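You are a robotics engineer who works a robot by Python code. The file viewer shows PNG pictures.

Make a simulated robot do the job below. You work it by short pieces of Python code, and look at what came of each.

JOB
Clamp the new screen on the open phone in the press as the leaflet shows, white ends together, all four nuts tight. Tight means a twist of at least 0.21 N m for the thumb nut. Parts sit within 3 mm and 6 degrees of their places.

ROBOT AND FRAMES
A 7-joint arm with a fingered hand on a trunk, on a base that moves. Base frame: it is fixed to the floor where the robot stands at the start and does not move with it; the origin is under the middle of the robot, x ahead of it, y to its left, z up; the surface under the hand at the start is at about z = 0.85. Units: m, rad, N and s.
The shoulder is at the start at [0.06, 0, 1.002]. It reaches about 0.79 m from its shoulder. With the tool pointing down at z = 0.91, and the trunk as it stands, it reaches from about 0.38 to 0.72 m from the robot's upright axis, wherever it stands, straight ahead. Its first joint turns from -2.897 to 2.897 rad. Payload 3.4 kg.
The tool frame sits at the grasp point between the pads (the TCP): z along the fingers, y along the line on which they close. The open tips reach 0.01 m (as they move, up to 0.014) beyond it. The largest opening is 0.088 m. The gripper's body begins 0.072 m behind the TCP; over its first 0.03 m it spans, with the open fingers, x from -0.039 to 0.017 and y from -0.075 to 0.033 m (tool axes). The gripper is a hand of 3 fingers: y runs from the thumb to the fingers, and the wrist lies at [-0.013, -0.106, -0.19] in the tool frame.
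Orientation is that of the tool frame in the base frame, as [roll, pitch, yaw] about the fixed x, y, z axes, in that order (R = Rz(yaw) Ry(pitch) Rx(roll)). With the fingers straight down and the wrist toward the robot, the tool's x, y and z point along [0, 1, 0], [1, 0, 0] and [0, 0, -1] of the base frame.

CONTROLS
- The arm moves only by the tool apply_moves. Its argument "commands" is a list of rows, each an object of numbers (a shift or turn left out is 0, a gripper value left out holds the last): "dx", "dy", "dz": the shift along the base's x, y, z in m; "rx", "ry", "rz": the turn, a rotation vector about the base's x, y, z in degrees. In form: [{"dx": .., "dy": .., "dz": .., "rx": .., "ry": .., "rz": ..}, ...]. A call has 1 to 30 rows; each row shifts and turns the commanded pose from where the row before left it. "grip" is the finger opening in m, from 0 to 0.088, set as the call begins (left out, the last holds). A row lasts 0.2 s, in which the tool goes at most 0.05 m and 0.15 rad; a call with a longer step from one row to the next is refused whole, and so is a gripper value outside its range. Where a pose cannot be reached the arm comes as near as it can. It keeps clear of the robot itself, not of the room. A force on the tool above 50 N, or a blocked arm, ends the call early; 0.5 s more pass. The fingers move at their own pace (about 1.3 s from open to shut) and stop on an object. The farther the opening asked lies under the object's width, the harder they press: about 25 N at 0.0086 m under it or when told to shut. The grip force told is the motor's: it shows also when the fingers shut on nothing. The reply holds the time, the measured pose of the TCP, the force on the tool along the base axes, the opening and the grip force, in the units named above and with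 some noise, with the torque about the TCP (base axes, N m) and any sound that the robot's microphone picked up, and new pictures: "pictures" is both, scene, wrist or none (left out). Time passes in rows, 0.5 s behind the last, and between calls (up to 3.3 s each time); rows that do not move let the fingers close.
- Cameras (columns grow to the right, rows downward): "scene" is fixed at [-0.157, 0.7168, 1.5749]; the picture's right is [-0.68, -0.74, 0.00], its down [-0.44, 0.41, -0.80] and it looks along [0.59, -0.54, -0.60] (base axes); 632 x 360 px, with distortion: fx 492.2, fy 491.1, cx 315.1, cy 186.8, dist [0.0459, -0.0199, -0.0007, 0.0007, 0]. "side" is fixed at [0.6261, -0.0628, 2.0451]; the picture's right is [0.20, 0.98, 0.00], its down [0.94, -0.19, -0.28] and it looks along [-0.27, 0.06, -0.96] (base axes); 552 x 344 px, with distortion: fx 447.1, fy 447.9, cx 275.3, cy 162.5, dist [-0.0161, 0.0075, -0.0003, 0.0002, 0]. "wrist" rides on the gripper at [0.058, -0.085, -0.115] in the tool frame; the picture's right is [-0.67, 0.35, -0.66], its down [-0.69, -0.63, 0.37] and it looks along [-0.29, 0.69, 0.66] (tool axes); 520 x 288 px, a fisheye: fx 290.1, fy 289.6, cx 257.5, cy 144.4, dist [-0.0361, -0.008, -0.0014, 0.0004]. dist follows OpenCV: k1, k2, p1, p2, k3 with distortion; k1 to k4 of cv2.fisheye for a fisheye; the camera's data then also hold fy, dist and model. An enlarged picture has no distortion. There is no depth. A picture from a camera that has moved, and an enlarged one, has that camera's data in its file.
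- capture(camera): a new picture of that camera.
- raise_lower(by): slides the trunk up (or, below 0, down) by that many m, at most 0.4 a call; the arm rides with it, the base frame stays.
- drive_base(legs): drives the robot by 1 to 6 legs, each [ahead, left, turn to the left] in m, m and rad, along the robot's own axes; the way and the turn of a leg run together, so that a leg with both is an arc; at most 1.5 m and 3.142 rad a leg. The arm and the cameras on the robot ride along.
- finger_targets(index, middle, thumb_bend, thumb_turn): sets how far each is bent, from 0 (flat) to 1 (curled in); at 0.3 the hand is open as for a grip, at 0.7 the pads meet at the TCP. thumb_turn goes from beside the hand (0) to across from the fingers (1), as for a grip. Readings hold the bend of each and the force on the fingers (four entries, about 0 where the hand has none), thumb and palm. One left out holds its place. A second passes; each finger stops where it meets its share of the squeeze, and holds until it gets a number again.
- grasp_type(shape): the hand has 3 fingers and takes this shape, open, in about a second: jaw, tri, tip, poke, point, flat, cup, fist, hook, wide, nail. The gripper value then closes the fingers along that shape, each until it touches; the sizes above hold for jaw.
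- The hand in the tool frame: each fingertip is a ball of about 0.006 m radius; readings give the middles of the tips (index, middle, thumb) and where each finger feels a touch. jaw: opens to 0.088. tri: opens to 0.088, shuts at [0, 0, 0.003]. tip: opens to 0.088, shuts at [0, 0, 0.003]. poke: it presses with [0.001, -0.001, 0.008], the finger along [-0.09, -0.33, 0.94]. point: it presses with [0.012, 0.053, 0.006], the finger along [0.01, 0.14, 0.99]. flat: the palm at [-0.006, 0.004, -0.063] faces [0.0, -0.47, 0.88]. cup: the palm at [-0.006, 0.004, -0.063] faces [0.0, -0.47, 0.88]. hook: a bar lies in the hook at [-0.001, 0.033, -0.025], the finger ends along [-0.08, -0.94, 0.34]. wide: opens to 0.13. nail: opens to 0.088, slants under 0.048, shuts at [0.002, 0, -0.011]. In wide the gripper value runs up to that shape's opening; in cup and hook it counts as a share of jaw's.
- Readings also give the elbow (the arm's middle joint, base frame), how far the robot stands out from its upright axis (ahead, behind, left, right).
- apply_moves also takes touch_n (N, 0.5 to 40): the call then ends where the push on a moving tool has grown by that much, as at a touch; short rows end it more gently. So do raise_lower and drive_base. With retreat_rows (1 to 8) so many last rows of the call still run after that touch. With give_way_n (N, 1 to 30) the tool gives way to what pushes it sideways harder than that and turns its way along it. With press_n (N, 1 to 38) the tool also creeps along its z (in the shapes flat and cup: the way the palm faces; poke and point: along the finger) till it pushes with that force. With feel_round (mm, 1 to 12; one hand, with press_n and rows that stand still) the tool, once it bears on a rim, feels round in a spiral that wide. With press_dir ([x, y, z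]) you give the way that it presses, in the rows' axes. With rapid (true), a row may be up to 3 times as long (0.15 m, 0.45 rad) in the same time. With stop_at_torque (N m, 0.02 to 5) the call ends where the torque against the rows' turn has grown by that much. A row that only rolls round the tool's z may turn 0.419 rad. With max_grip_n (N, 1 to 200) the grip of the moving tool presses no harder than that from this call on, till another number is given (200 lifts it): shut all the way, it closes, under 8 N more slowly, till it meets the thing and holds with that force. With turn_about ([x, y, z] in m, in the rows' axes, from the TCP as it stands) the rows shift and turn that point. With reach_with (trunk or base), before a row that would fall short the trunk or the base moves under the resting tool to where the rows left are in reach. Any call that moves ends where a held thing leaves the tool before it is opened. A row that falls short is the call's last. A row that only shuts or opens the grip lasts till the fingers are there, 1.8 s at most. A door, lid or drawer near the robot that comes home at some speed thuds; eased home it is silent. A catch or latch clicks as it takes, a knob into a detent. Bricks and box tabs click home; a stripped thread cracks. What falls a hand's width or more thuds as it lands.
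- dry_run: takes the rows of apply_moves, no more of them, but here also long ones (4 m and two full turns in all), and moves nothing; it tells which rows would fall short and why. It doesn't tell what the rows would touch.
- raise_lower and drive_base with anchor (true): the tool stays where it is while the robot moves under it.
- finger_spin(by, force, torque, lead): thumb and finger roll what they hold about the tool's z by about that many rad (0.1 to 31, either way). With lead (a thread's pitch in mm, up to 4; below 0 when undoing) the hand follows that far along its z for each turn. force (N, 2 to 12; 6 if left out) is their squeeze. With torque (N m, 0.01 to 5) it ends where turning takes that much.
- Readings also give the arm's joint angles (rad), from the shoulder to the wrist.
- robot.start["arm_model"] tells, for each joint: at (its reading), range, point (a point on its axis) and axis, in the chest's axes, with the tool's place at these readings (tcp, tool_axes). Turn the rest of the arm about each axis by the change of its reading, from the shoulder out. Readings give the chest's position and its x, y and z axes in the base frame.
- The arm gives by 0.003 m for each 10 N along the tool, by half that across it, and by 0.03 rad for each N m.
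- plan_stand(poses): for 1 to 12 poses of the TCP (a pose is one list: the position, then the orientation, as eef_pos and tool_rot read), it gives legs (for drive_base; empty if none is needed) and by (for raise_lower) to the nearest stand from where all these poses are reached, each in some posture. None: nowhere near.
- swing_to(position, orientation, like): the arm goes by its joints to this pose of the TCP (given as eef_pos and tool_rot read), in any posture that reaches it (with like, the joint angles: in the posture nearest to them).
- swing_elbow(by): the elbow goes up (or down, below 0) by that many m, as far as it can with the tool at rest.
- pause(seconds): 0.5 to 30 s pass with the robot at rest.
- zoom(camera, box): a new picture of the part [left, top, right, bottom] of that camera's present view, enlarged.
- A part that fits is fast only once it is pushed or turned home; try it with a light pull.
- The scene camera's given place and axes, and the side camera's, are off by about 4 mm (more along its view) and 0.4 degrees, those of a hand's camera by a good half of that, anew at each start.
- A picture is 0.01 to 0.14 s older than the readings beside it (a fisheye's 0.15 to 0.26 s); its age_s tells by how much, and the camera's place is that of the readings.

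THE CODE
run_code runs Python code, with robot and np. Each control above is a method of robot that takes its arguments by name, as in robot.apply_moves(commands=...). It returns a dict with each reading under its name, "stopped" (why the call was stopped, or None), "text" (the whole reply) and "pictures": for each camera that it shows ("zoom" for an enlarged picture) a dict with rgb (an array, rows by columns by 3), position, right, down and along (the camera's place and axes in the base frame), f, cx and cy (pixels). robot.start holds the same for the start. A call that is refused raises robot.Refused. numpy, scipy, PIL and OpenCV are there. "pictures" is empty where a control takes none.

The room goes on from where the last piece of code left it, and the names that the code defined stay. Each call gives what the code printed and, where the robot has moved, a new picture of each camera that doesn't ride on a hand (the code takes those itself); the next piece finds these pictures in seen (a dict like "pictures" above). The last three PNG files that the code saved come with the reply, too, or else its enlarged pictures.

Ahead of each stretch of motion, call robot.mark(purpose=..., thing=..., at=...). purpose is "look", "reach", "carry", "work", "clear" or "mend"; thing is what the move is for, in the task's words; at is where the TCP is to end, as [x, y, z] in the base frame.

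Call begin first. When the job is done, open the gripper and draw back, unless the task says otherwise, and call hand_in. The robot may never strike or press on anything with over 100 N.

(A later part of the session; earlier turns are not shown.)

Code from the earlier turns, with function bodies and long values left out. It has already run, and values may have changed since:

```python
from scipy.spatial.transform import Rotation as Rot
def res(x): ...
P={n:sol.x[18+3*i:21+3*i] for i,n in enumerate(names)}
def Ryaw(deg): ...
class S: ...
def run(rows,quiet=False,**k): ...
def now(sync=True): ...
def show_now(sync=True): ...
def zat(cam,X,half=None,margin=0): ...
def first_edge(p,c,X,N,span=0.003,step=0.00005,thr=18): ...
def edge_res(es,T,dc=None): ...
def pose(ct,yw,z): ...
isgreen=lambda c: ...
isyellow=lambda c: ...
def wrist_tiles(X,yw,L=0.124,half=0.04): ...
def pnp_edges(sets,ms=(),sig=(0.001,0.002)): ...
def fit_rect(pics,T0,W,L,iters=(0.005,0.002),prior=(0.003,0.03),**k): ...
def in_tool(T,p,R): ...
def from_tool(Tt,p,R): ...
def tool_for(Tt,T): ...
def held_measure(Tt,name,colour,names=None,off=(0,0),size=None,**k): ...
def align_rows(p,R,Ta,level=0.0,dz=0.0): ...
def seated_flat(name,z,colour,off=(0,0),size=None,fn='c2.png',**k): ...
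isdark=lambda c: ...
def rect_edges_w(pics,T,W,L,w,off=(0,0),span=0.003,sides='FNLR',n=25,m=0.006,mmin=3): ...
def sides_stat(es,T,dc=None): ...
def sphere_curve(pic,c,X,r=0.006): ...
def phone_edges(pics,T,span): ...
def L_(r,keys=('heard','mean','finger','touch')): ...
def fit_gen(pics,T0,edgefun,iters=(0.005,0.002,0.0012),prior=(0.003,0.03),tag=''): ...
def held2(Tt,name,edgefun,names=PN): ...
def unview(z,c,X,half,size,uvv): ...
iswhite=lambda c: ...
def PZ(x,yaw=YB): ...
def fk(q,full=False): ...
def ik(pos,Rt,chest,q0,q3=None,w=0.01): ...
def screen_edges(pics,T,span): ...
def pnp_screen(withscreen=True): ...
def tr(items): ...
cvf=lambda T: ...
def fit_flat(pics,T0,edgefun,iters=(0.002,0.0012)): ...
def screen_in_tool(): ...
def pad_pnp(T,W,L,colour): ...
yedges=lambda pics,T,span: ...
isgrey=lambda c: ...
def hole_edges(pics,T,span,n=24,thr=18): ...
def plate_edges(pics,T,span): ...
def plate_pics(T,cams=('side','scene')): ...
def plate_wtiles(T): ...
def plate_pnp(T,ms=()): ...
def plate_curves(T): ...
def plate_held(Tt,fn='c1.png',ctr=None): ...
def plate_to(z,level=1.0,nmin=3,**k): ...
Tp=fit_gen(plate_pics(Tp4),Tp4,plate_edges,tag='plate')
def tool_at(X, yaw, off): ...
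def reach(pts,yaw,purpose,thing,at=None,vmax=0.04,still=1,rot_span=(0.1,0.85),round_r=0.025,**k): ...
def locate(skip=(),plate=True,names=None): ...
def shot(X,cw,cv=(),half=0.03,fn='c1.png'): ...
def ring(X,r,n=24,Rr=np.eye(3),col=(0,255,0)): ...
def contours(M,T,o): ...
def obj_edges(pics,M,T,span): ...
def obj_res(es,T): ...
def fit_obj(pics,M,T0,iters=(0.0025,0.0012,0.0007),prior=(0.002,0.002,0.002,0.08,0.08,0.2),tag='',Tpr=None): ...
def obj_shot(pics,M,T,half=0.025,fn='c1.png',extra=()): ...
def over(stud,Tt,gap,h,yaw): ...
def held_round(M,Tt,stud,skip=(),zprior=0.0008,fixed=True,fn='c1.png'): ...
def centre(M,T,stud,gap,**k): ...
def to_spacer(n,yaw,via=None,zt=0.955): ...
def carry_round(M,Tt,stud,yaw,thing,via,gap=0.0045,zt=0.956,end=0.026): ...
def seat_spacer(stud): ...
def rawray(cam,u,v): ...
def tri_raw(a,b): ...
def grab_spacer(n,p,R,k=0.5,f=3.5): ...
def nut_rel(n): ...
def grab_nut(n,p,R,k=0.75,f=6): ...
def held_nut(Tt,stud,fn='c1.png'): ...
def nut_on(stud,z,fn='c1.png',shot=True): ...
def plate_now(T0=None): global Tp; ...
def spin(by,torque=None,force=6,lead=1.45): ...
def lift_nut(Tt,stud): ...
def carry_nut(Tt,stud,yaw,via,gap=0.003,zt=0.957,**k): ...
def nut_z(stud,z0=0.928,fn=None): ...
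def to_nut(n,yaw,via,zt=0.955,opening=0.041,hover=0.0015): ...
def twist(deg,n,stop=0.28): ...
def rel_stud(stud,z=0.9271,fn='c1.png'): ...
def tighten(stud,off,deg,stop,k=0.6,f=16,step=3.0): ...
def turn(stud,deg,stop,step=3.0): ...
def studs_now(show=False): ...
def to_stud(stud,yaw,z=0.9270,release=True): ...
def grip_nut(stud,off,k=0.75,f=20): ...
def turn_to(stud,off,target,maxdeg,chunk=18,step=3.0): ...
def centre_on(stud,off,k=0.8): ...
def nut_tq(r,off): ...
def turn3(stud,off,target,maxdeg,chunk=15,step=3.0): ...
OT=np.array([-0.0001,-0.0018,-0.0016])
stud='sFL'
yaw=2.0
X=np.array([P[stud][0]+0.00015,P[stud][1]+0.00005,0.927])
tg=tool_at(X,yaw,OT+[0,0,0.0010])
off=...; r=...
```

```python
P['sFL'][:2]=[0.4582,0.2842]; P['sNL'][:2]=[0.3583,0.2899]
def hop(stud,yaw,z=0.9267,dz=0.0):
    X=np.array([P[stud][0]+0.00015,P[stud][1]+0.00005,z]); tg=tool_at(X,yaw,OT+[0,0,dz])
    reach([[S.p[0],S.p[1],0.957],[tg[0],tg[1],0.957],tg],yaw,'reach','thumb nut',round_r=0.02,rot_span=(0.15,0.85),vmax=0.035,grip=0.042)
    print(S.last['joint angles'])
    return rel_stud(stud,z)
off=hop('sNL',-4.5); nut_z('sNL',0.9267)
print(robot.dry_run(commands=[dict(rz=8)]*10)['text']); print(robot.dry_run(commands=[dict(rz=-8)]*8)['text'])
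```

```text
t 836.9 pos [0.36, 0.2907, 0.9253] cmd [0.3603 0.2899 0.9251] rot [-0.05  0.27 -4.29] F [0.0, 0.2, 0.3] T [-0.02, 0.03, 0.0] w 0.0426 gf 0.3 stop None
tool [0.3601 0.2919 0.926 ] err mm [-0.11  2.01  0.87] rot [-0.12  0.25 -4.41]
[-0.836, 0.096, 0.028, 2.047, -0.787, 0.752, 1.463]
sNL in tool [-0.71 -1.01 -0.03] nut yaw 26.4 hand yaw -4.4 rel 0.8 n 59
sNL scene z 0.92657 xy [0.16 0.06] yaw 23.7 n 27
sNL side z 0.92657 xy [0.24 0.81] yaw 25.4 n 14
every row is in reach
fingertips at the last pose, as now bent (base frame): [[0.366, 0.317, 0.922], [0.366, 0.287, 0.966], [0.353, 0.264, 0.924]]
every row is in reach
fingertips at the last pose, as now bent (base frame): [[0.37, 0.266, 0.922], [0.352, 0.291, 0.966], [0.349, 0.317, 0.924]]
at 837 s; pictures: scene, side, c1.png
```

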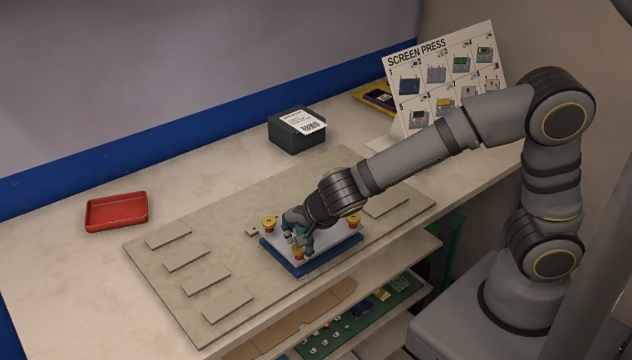

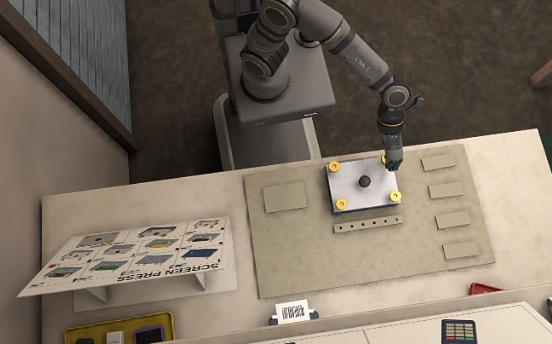

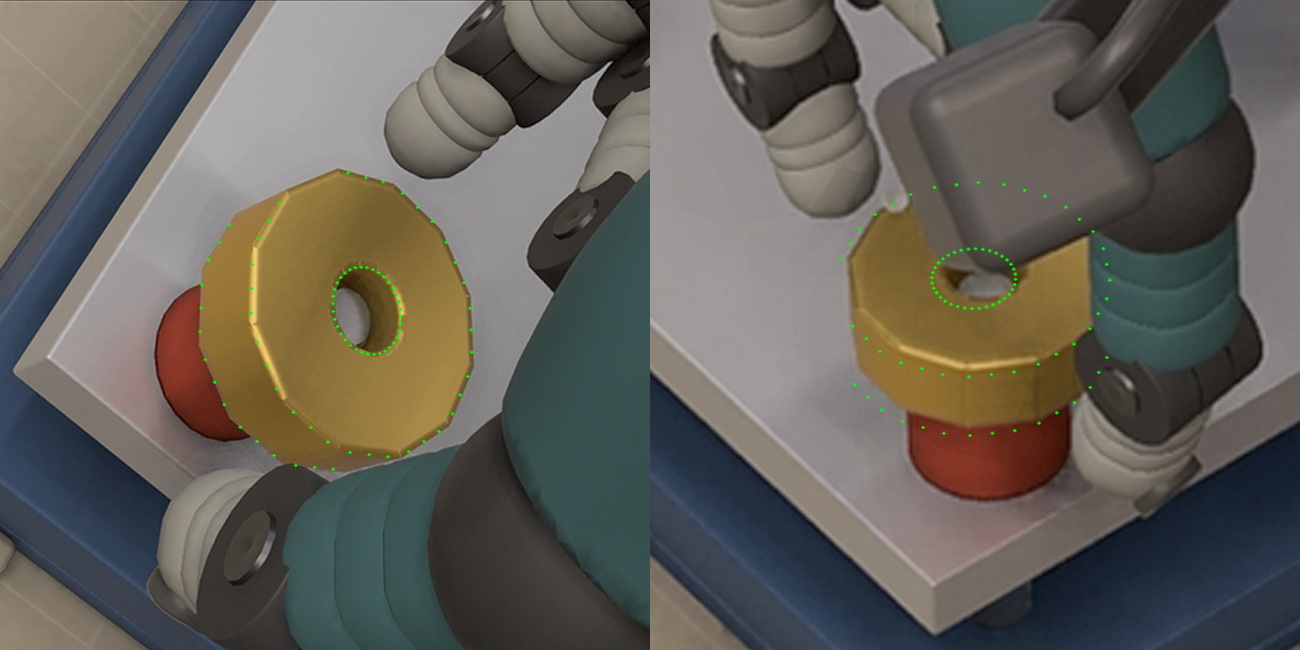

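```python
robot.mark(purpose='work',thing='thumb nut',at=[float(v) for v in S.p])
r=spin(3.0,torque=0.28,force=12,lead=1.0)
off=rel_stud('sNL',0.9264); nut_z('sNL',0.9264); Pk={k:P[k].copy() for k in P}; studs_now()
```

```text
['time_s: 879.0', 'eef_pos: [0.3745, 0.2864, 0.9256]', 'wrist_force: [11.5, 3.2, -0.2]', 'mean force: [3.91, 0.98, 0.22]', 'wrist_torque: [-0.03, -0.07, -0.07]', 'grip_width: 0.0064', 'grasp_force: 11.7', 'finger forces: [8.0, 0.0, 0.0, 0.0, 6.4, 0.0]', 'fingertips: [[0.0031, -0.0052, 0.0], [-0.0074, -0.0012, -0.0482], [0.004, -0.0109, 0.001]]', 'touch: [[-0.0017, -0.0043, 0.0046], -, [-0.0001, -0.0091, 0.0007]]', 'joint angles: [-0.925, 0.572, -0.086, 1.386, -0.461, 1.602, 2.306]', 'fingers rolled: 2.059', 'strokes: 6', 'stopped: the grip shut on nothing'] the grip shut on nothing
tool [0.3751 0.2867 0.9261] err mm [14.82 -3.26  0.99] rot [  0.04  -0.54 -78.9 ]
sNL in tool [-13.51  -6.06  -2.04] nut yaw 26.5 hand yaw -78.9 rel -14.6 n 12
sNL scene z 0.92617 xy [ 0.15 -1.12] yaw 26.0 n 51
sNL side z 0.92617 xy [0.15 0.05] yaw 0.0 n 0
sFL [0.4578 0.2832] moved [-0.37 -1.01] yaw 5.4 n 51
sFR [0.4503 0.1435] moved [-0.2  -0.82] yaw 2.7 n 57
sNL [0.3587 0.2903] moved [0.44 0.41] yaw 25.7 n 0
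sNR [0.3503 0.149 ] moved [-0.25 -1.03] yaw 24.7 n 49
at 879 s; pictures: scene, side, c1.png
```

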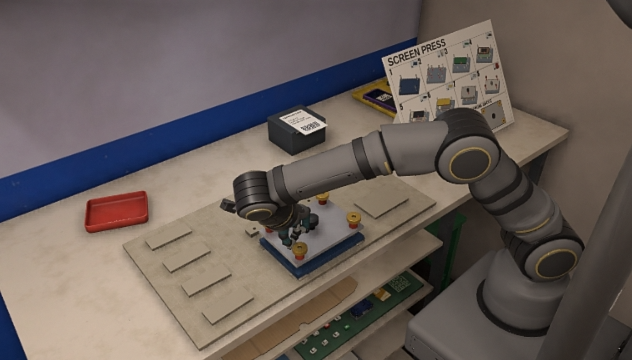

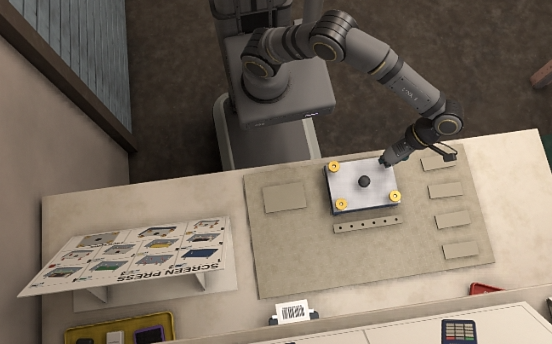

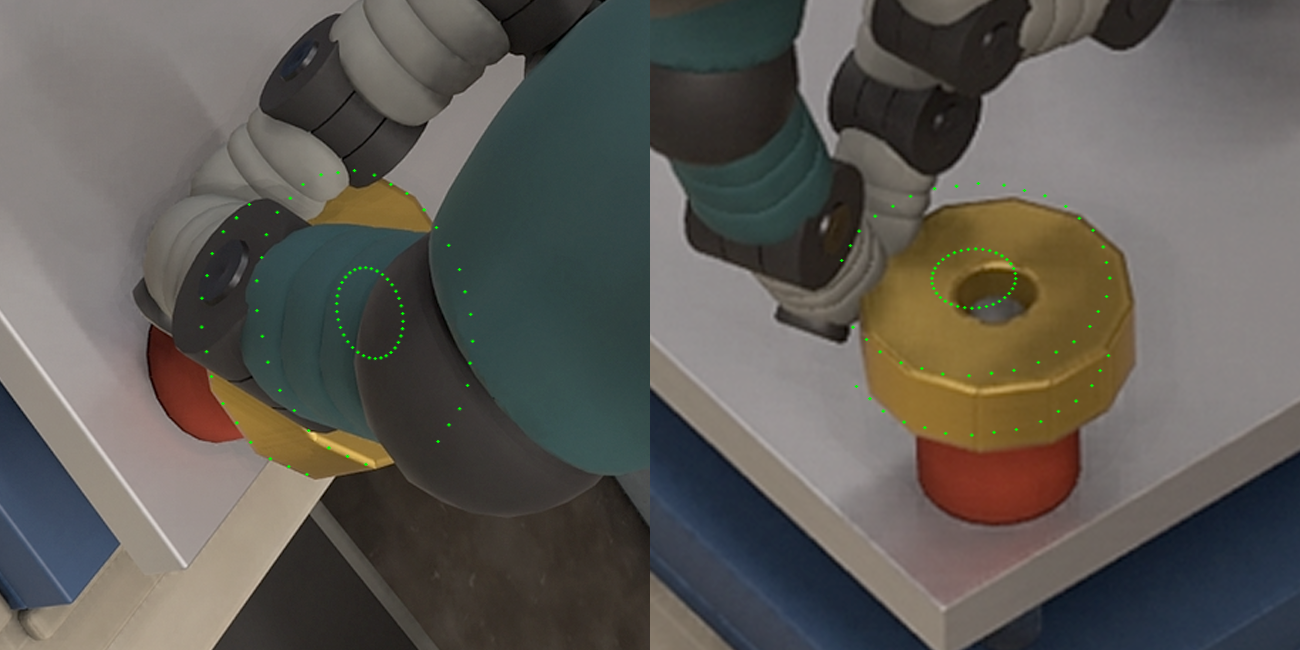

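```python
robot.mark(purpose='mend',thing='thumb nut',at=[float(v) for v in S.p])
for k in ('sFL','sFR','sNR'): pass
P['sNL'][:2]=[0.3580,0.2889]
run([dict(dx=0)]*4,grip=0.044); L_(S.last); show_now()
studs_now(); P['sNL'][:2]=P['sFL'][:2]+P['sNR'][:2]-P['sFR'][:2]; print(P['sNL'])
off=rel_stud('sNL',0.9262); nut_z('sNL',0.9262)
```

```text
t 882.0 pos [0.3739, 0.287, 0.9264] cmd [0.3751 0.2867 0.9261] rot [  0.03  -0.55 -78.71] F [0.3, 0.5, -0.7] T [0.03, -0.01, 0.0] w 0.0442 gf 0.0 stop None
['mean force: [1.16, 0.59, 0.07]', 'finger forces: [0.0, 0.0, 0.1, 0.1, 0.0, 0.0]', 'fingertips: [[0.0005, 0.0286, 0.003], [-0.0071, -0.0029, -0.04], [0.0007, -0.0284, 0.002]]']
tool [0.374  0.2869 0.9264] err mm [-1.11  0.2   0.34] rot [ -0.13  -0.49 -78.87]
sFL [0.4572 0.2832] moved [-0.61 -0.04] yaw 5.6 n 52
sFR [0.4498 0.1434] moved [-0.46 -0.12] yaw 2.8 n 56
sNL [0.3587 0.2903] moved [0.74 1.41] yaw 25.7 n 0
sNR [0.3498 0.1489] moved [-0.48 -0.14] yaw 26.9 n 56
[0.3572 0.2886 0.9235]
sNL in tool [-14.34  -5.55  -0.32] nut yaw 26.5 hand yaw -78.9 rel -14.7 n 41
sNL scene z 0.92686 xy [0.16 0.41] yaw 26.9 n 61
sNL side z 0.92686 xy [0.15 0.05] yaw 0.0 n 0
at 882 s; pictures: scene, side, c1.png
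```

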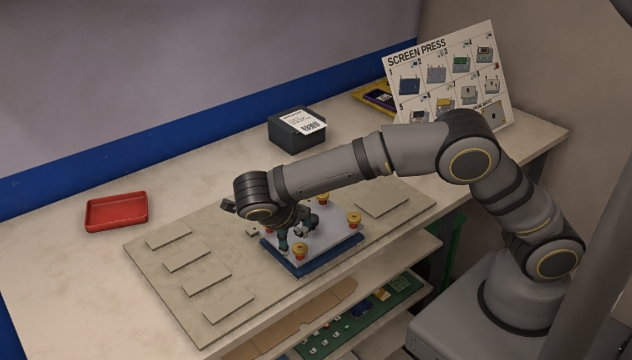

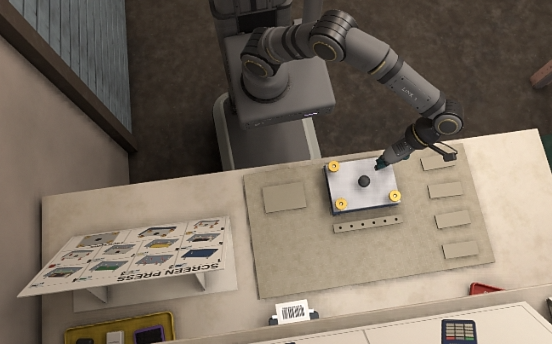

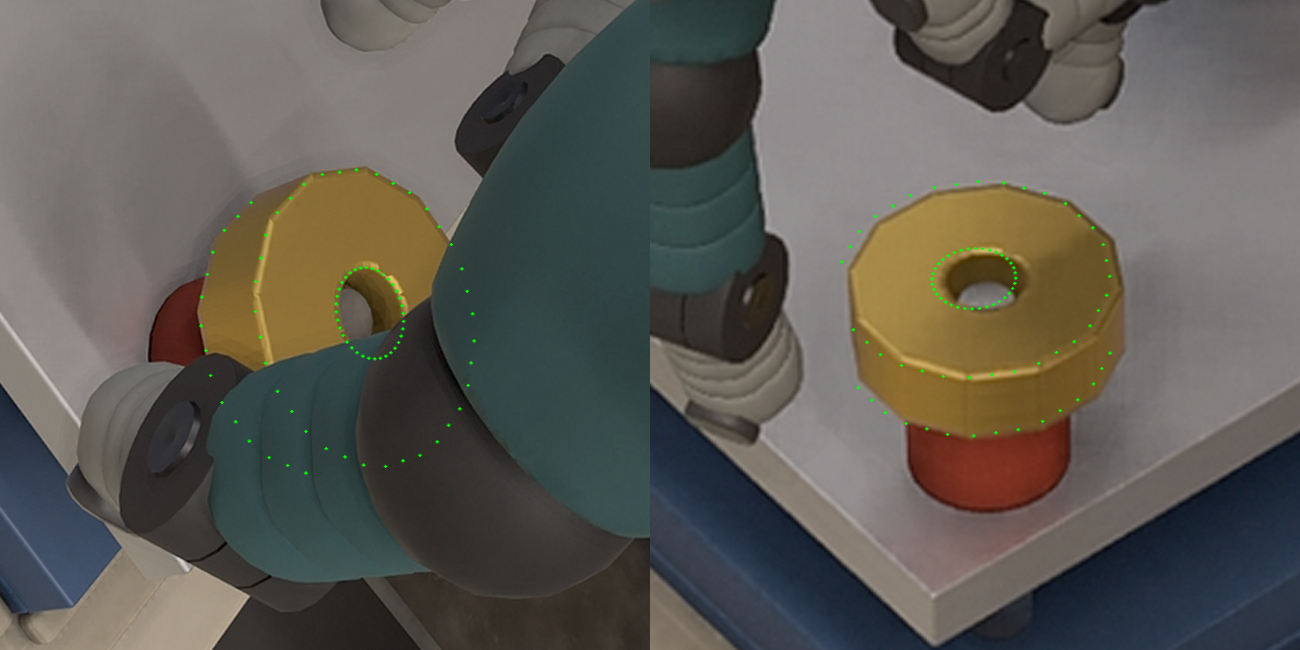

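```python
for s in ('sNR','sFR','sFL'):
    nut_z(s,0.9266)
from PIL import Image
ims=[]
for s in ('sNR','sFR','sFL','sNL'):
    X=np.array([P[s][0],P[s][1],0.922])
    p=zat('scene',X,half=0.025); ims.append(np.array(Image.fromarray(p['rgb']).resize((int(p['rgb'].shape[1]*450/p['rgb'].shape[0]),450))))
print([i.shape for i in ims])
Image.fromarray(np.vstack([np.hstack([ims[0][:,:450],ims[1][:,:450]]),np.hstack([ims[2][:,:450],ims[3][:,:450]])])).save('c2.png')
```

```text
sNR scene z 0.92692 xy [0.19 0.07] yaw 24.5 n 65
sNR side z 0.92692 xy [0.33 0.21] yaw 25.5 n 51
sFR scene z 0.92698 xy [0.36 0.06] yaw 0.9 n 33
sFR side z 0.92698 xy [0.29 0.21] yaw 1.2 n 55
sFL scene z 0.9268 xy [0.15 0.05] yaw 3.9 n 3
sFL side z 0.9268 xy [0.28 0.2 ] yaw 4.3 n 54
[(450, 796, 3), (450, 796, 3), (450, 796, 3), (450, 796, 3)]
at 882 s; pictures: c2.png
```

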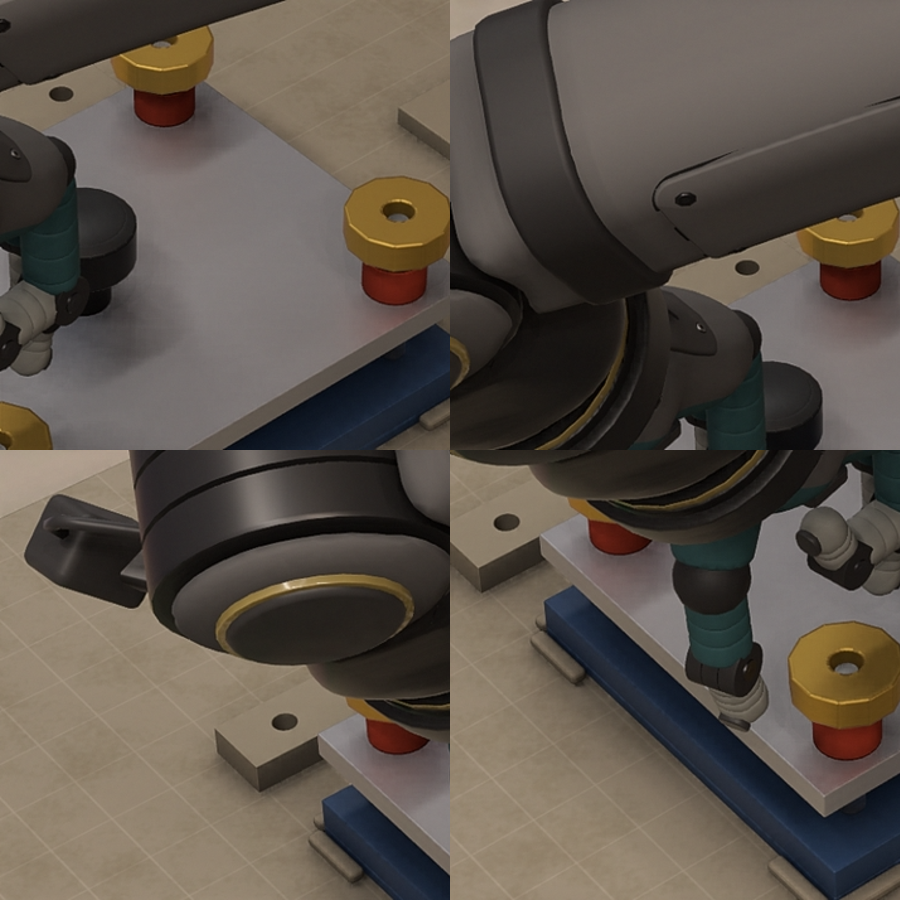

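```python
OT=np.array([0.0008,-0.0018,-0.0016])
yaw0=np.degrees(np.arctan2(S.R[1,1],S.R[0,1])); yaw1=1.5
X=np.array([P['sNL'][0]+0.0004,P['sNL'][1]+0.0003,0.9266])
off0=S.R.T@(X-S.p); print(yaw0,off0*1000)
sm=lambda u:(lambda v:v*v*(3-2*v))(np.clip(u,0,1))
N=14; rows=[]; pp=S.p.copy(); Rp=S.R.copy(); cl=1
for i in range(1,N+1):
    u=i/N; o=off0+(OT-off0)*sm(u/0.45); y=yaw0+(yaw1-yaw0)*(0.5*u+0.5*sm(u))
    Ri=Ryaw(y); p=X-Ri@o; d=p-pp; rv=Rot.from_matrix(Ri@Rp.T).as_rotvec(degrees=True)
    rows.append(dict(dx=float(d[0]),dy=float(d[1]),dz=float(d[2]),rx=float(rv[0]),ry=float(rv[1]),rz=float(rv[2]))); pp=p; Rp=Ri
    cl=min(cl,*[np.hypot(o[0],o[1]-t)-0.0145-0.006 for t in(0.0285,-0.0285)])
print('clearance',cl,max(abs(q['rz']) for q in rows)); t=robot.dry_run(commands=rows)['text']; print(t)
if 'every row' in t and cl>0.002:
    robot.mark(purpose='mend',thing='thumb nut',at=[float(v) for v in pp])
    run(rows+[dict(dx=0)]); show_now(False); off=rel_stud('sNL',0.9266)
```

```text
-78.86969424616531 [-15.6545  -5.1947  -0.2636]
clearance 0.005510724229371464 7.1465763105190705
every row is in reach
fingertips at the last pose, as now bent (base frame): [[0.385, 0.287, 0.922], [0.354, 0.279, 0.965], [0.328, 0.285, 0.923]]
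t 885.8 pos [0.3563, 0.2857, 0.926] cmd [0.3594 0.2882 0.925 ] rot [-0.    0.26  1.62] F [-0.2, 0.6, -0.2] T [0.02, 0.01, 0.02] w 0.0442 gf 0.0 stop None
tool [0.3557 0.286  0.9263] err mm [-3.73 -2.2   1.28] rot [0.06 0.18 1.45]
sNL in tool [ 3.17  1.26 -2.17] nut yaw 26.3 hand yaw 1.4 rel -5.1 n 57
at 886 s; pictures: scene, side, c1.png
```

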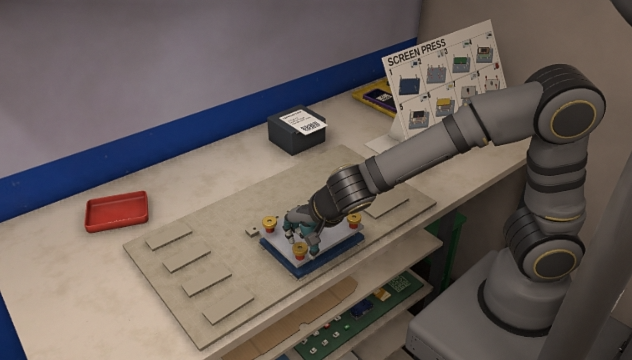

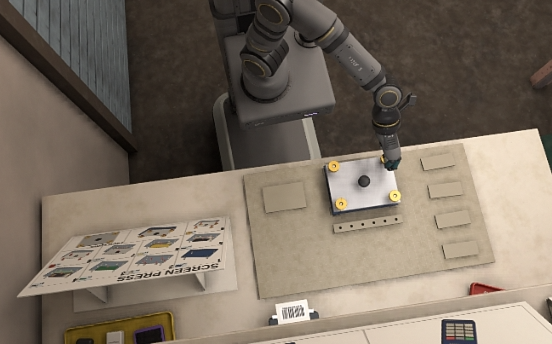

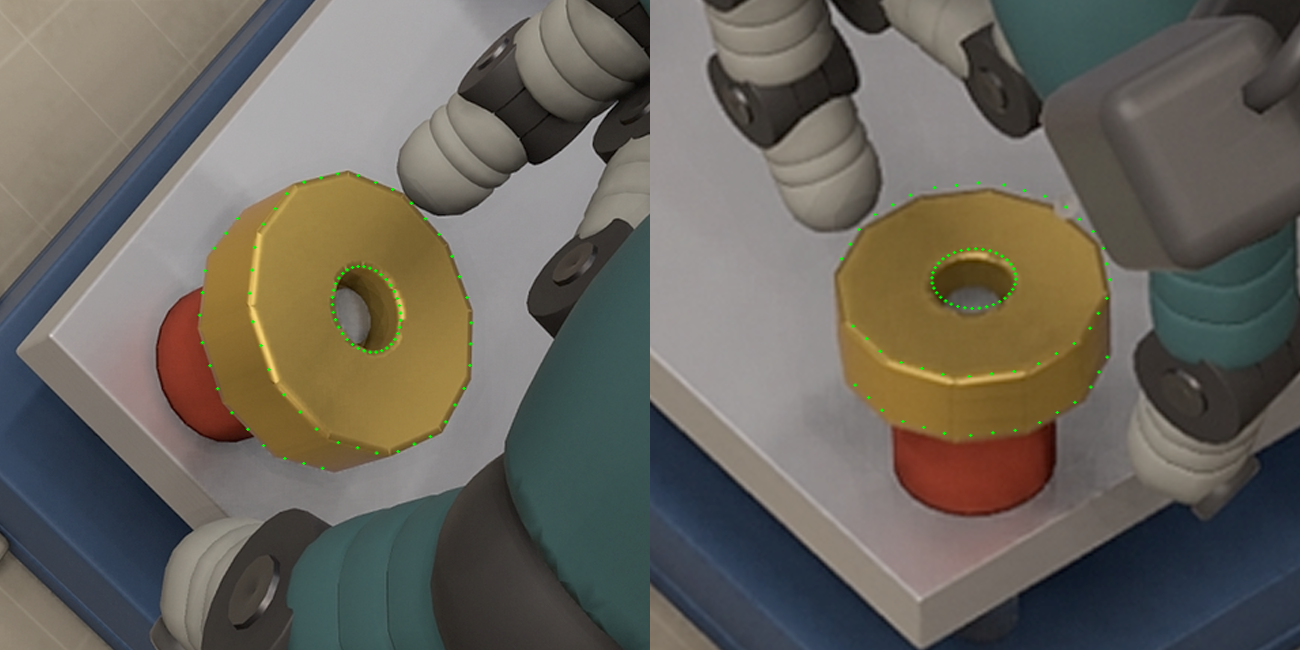

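```python
def lead_in(stud,off,deg,k,**kw):
    d=S.tR@((off-OT)*k)
    robot.mark(purpose='work',thing='thumb nut',at=[float(v) for v in S.p+d])
    run([dict(dx=float(d[0]),dy=float(d[1]),dz=float(d[2]),rz=-deg)],quiet=True,**kw); show_now(False)
    return rel_stud(stud,0.9266)
off=lead_in('sNL',off,3.0,np.array([0,0.4,0.5]))
```

```text
tool [0.3567 0.2856 0.9249] err mm [-3.94 -2.56 -0.34] rot [ 0.01  0.17 -1.4 ]
sNL in tool [ 3.56 -0.32 -3.39] nut yaw 25.5 hand yaw -1.4 rel -3.1 n 58
at 886 s; pictures: scene, side, c1.png
```

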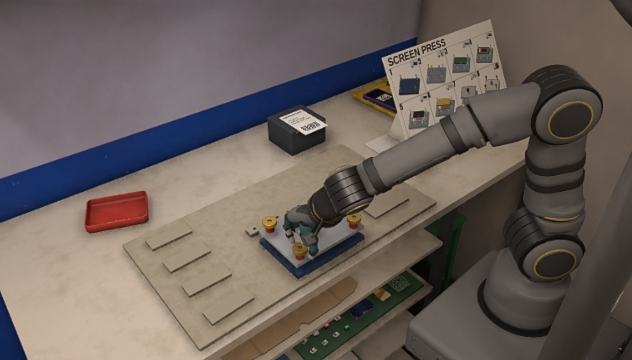

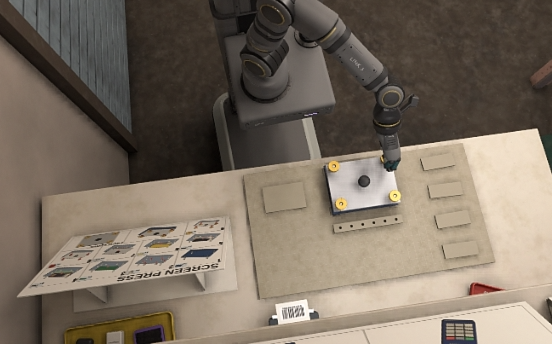

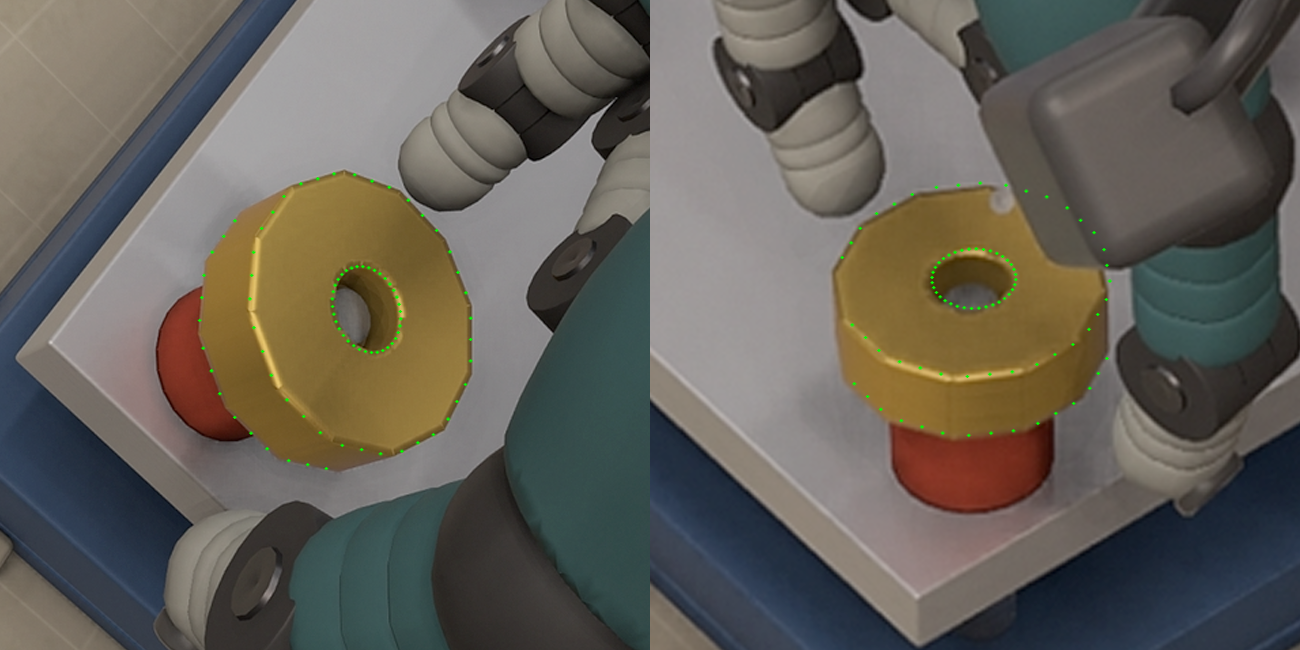

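```python
now()
off=lead_in('sNL',off,1.0,np.array([0.95,0.95,0.9]))
if np.abs(off-OT).max()<0.0012:
    run([dict(dx=0)]*5,grip=0.0,max_grip_n=25); L_(S.last,('mean','finger forces','fingertips')); now(False); off=rel_stud('sNL',0.9266)
```

```text
tool [0.3587 0.2881 0.927 ] err mm [ 0.53 -0.12  0.43] rot [ 0.    0.29 -2.39]
sNL in tool [ 1.86 -0.91 -1.75] nut yaw 25.9 hand yaw -2.4 rel -1.7 n 57
t 889.4 pos [0.3586, 0.288, 0.9265] cmd [0.3582 0.2882 0.9266] rot [-0.11  0.21 -2.22] F [-2.7, -0.6, -0.3] T [-0.03, -0.03, 0.0] w 0.0222 gf 24.5 stop None
['mean force: [-0.86, -0.09, 0.18]', 'finger forces: [21.7, 0.0, 0.0, 0.1, 23.6, 0.0]', 'fingertips: [[0.0007, 0.0166, 0.0024], [-0.0066, -0.0037, -0.0477], [0.0003, -0.0168, 0.0013]]']
sNL in tool [ 0.02 -0.69 -0.39] nut yaw 25.8 hand yaw -2.4 rel -1.8 n 49
at 889 s; pictures: scene, side, c1.png
```

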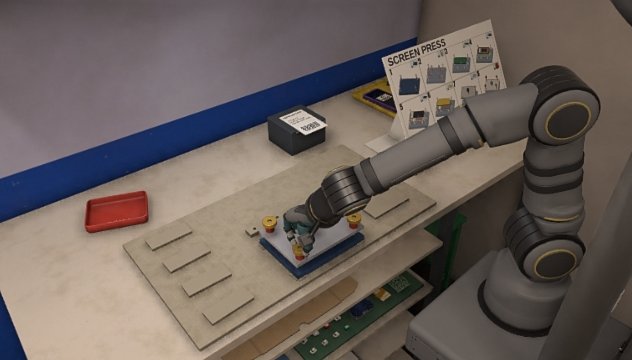

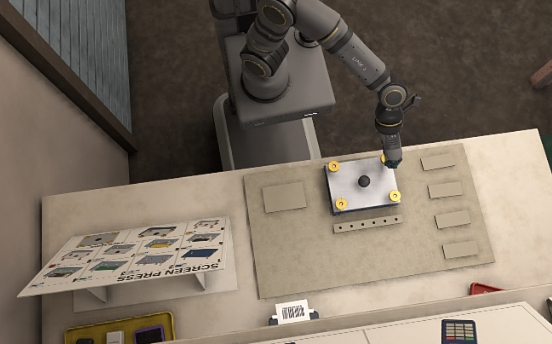

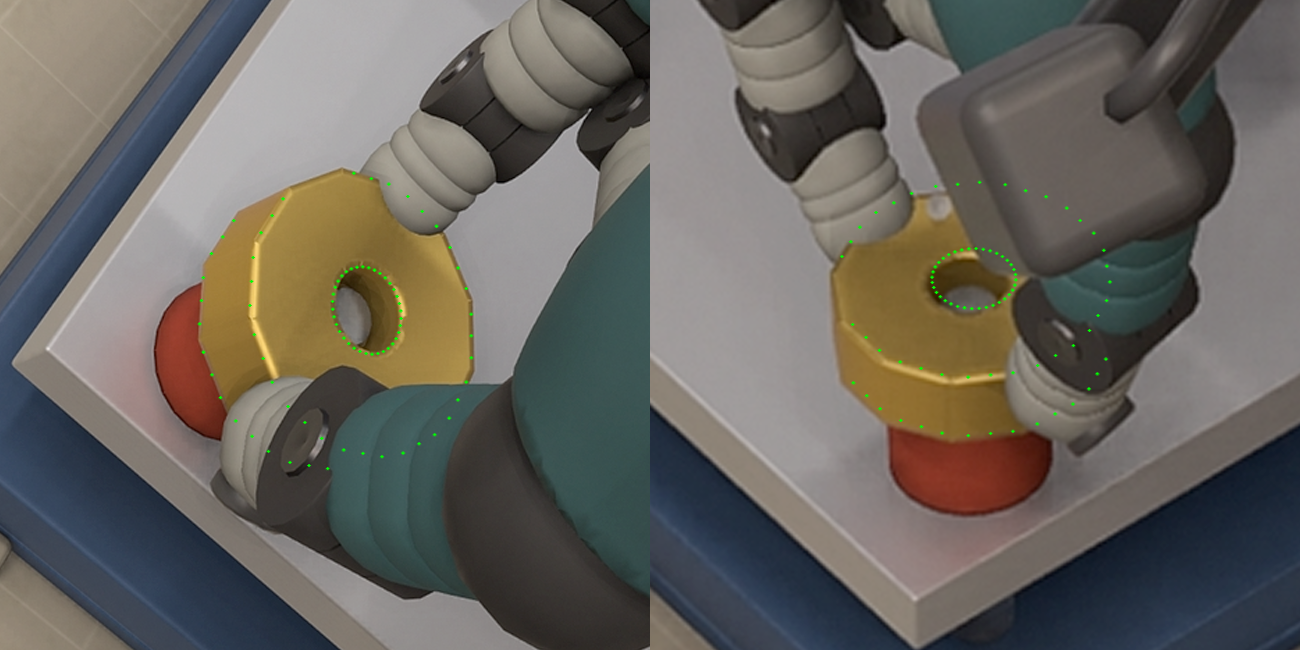

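```python
def turn2(stud,off,target,maxdeg,chunk=9,step=3.0,dz0=0.0):
    done=0
    while done<maxdeg:
        n=int(round(chunk/step)); Ft=S.tR.T@np.array(S.last['wrist_force'])
        c=S.tR@np.array([np.clip(0.7*(off[0]-OT[0]),-0.001,0.001),np.clip(0.00012*Ft[1],-0.0006,0.0006),0])
        rr=(S.tR@off)*[1,1,0]; c=c+rr-Rot.from_rotvec([0,0,-chunk],degrees=True).apply(rr); c[2]=dz0 if done==0 else 0
        d=c/n
        rows=[dict(rz=-step,dx=float(d[0]),dy=float(d[1]),dz=float(d[2]))]*n
        t=robot.dry_run(commands=rows)['text']
        if 'every row' not in t: print(t); break
        r=run(rows); done+=chunk
        now(False); off=rel_stud(stud,0.9266); tq=nut_tq(r,off); print('   nut torque %.3f'%tq)
        if tq>=target or r['stopped'] or abs(off[0]-OT[0])>0.0025 or np.linalg.norm(r['wrist_force'])>6.5: break
    L_(S.last); print(S.last['joint angles'])
    return off
off=turn2('sNL',off,0.24,18,dz0=-0.0008)
```

```text
t 890.7 pos [0.3589, 0.2881, 0.9258] cmd [0.3578 0.2876 0.9258] rot [ -0.12  -0.02 -11.05] F [0.0, 2.7, 1.4] T [-0.02, -0.02, 0.16] w 0.0226 gf 25.8 stop None
sNL in tool [-0.26 -0.81 -0.66] nut yaw 23.4 hand yaw -11.2 rel 4.6 n 47
   nut torque 0.162
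t 891.9 pos [0.3589, 0.2879, 0.9259] cmd [0.3576 0.2868 0.9258] rot [  0.12   0.01 -19.87] F [1.5, 4.9, 1.3] T [0.05, -0.01, 0.36] w 0.022 gf 24.9 stop None
sNL in tool [ 0.14 -0.8  -0.63] nut yaw 25.6 hand yaw -19.9 rel -14.5 n 52
   nut torque 0.364
['finger forces: [27.7, 0.1, 0.0, 0.1, 26.1, 0.0]', 'fingertips: [[0.0026, 0.0165, 0.0031], [-0.0081, -0.0019, -0.049], [-0.0027, -0.0167, 0.0016]]', 'touch: [[0.0021, 0.0149, 0.003], -, [-0.002, -0.0139, 0.0025]]']
[-0.899, 0.164, 0.009, 1.963, -0.782, 0.948, 1.705]
at 892 s; pictures: scene, side, c1.png
```

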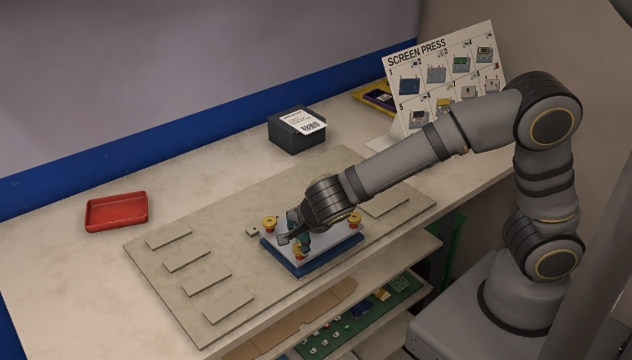

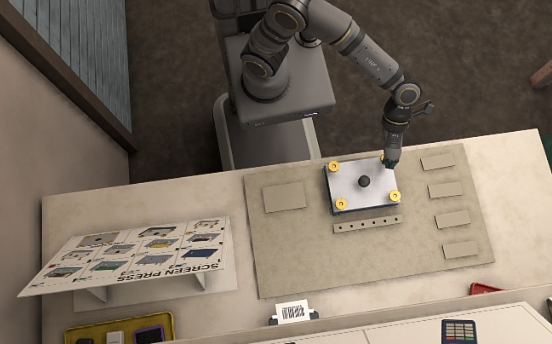

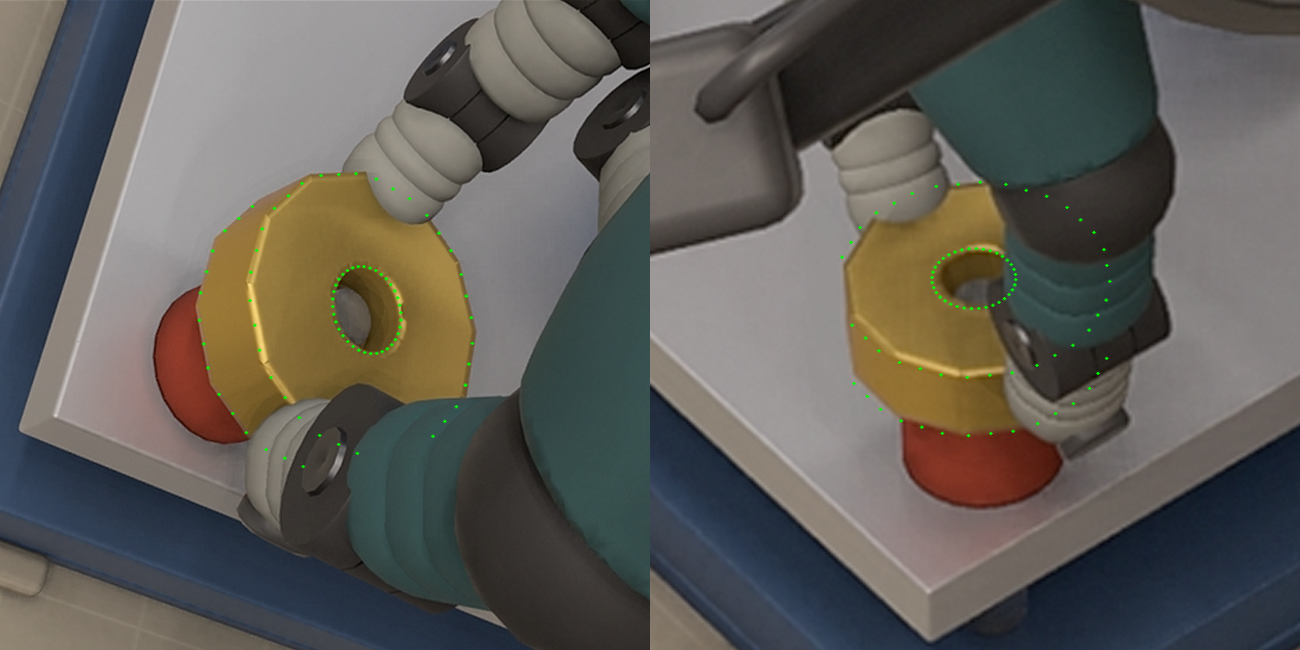

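```python
def let_go():
    robot.mark(purpose='clear',thing='thumb nut',at=[float(S.p[0]),float(S.p[1]),0.955])
    run([dict(dx=0)]*2,grip=0.042,quiet=True); now()
let_go()
off=hop('sFR',4.0,z=0.9268); studs_now()
```

```text
t 896.5 pos [0.451, 0.1417, 0.9251] cmd [0.4518 0.1428 0.9252] rot [-0.07  0.66  3.05] F [0.0, 0.6, -1.4] T [0.0, -0.03, -0.01] w 0.0432 gf 0.0 stop None
tool [0.4514 0.1422 0.9239] err mm [-0.41 -0.62 -1.31] rot [0.06 0.63 3.03]
[-0.548, 0.063, -0.265, 2.091, -0.326, 0.389, 0.499]
sFR in tool [ 3.13 -1.96 -1.24] nut yaw 1.4 hand yaw 3.0 rel -1.7 n 59
sFL [0.4572 0.2831] moved [ 0.02 -0.02] yaw 5.6 n 58
sFR [0.4503 0.1446] moved [0.48 1.24] yaw 2.8 n 2
sNL [0.3573 0.2887] moved [0.13 0.05] yaw 26.0 n 52
sNR [0.3505 0.1506] moved [0.67 1.68] yaw 26.9 n 0
at 897 s; pictures: scene, side, c1.png
```

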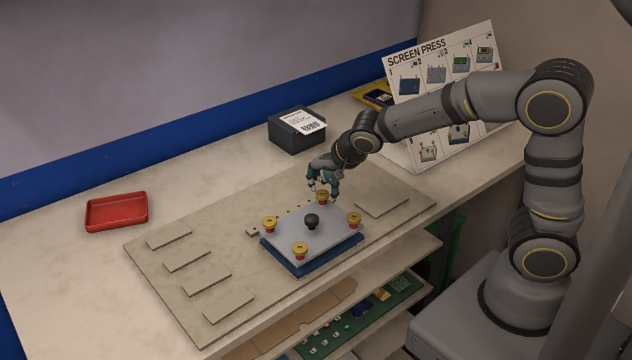

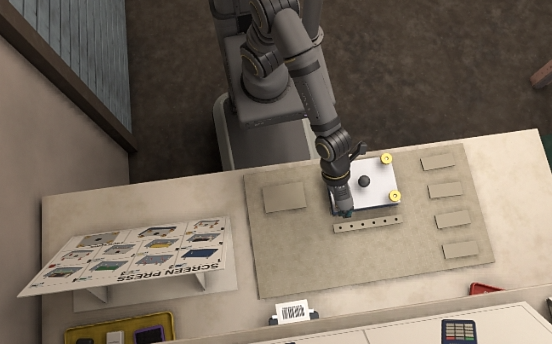

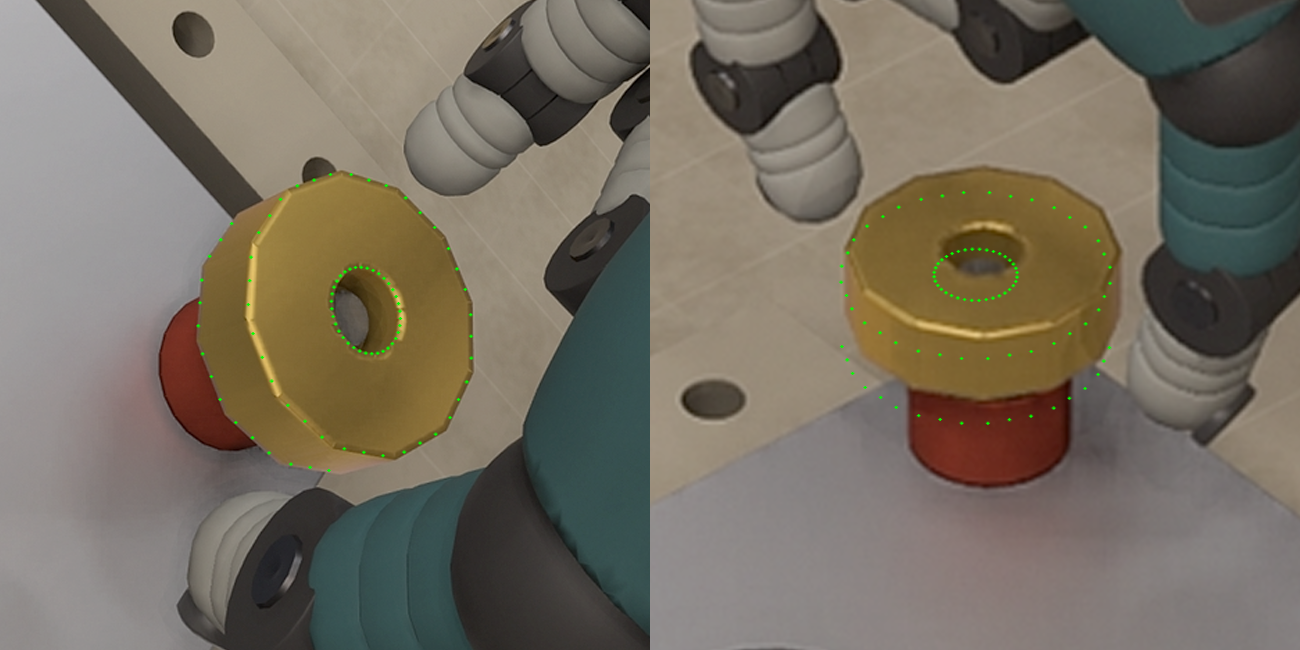

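```python
P['sFR'][:2]=[0.4498,0.1434]; P['sNR'][:2]=[0.3498,0.1489]
OT=np.array([0.0010,-0.0014,-0.0018])
off=lead_in('sFR',off,0.0,np.array([0.9,0.9,0.9]))
if np.abs(off-OT).max()<0.0013:
    run([dict(dx=0)]*5,grip=0.0,max_grip_n=25); L_(S.last,('mean','finger forces','fingertips')); now(False); off=rel_stud('sFR',0.9266)
    OT=np.array([0.0005,-0.0014,-0.0018])
    if abs(off[0]-OT[0])<0.0015: off=turn2('sFR',off,0.28,18)
```

```text
tool [0.4502 0.1438 0.9236] err mm [-0.96 -0.86 -1.12] rot [-0.05  0.58  2.94]
sFR in tool [ 1.43 -1.28 -3.28] nut yaw 1.7 hand yaw 2.9 rel -1.2 n 63
at 897 s; pictures: scene, side, c1.png
```

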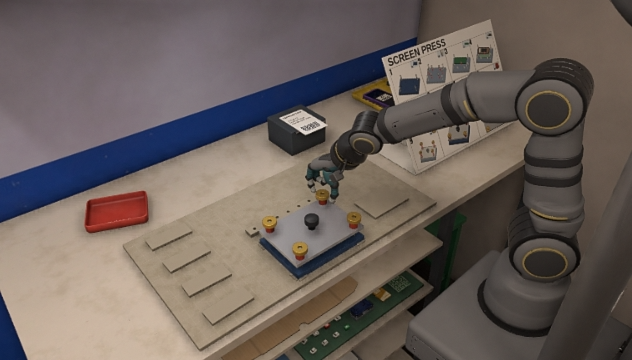

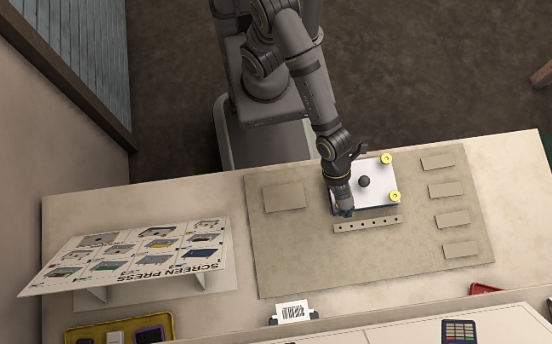

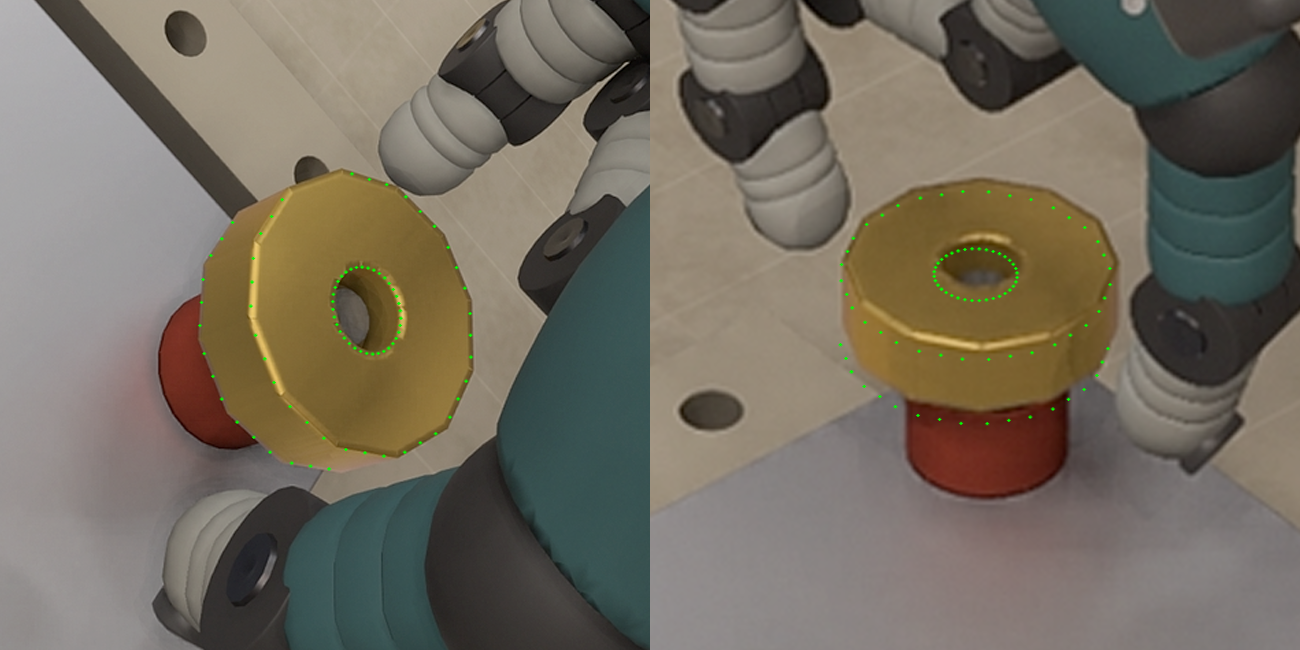

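```python
run([dict(dx=0)]*5,grip=0.0,max_grip_n=25); L_(S.last,('mean','finger forces','fingertips')); now(False); off=rel_stud('sFR',0.9266)
OT=np.array([0.0005,-0.0014,-0.0018])
if abs(off[0]-OT[0])<0.0015: off=turn2('sFR',off,0.28,18)
```

```text
t 899.5 pos [0.4502, 0.1437, 0.9236] cmd [0.4512 0.1447 0.9247] rot [-0.07  0.55  3.05] F [-0.2, 4.6, 0.0] T [0.02, -0.06, -0.04] w 0.022 gf 25.2 stop None
['mean force: [0.04, 1.92, -0.14]', 'finger forces: [22.0, 0.0, 0.1, 0.0, 21.8, 0.0]', 'fingertips: [[0.0014, 0.0168, 0.0031], [-0.0071, -0.0033, -0.0482], [0.0019, -0.0175, 0.002]]']
sFR in tool [-0.82 -1.28 -4.22] nut yaw 0.9 hand yaw 3.0 rel -2.1 n 44
t 900.6 pos [0.4512, 0.1456, 0.924] cmd [0.4514 0.1435 0.9247] rot [-0.23  0.05 -5.6 ] F [-0.8, 8.8, -0.3] T [0.03, 0.02, 0.13] w 0.0208 gf 25.1 stop None
sFR in tool [-1.79 -1.38 -3.38] nut yaw 0.4 hand yaw -5.7 rel 6.1 n 47
   nut torque 0.145
['finger forces: [24.9, 0.0, 0.1, 0.0, 23.6, 0.0]', 'fingertips: [[0.002, 0.0157, 0.003], [-0.007, -0.0022, -0.0489], [-0.0005, -0.0175, 0.0016]]', 'touch: [[-0.0003, 0.0143, 0.0031], -, [-0.0005, -0.0142, 0.0021]]']
[-0.62, 0.075, -0.281, 2.084, -0.571, 0.456, 0.894]
at 901 s; pictures: scene, side, c1.png
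```

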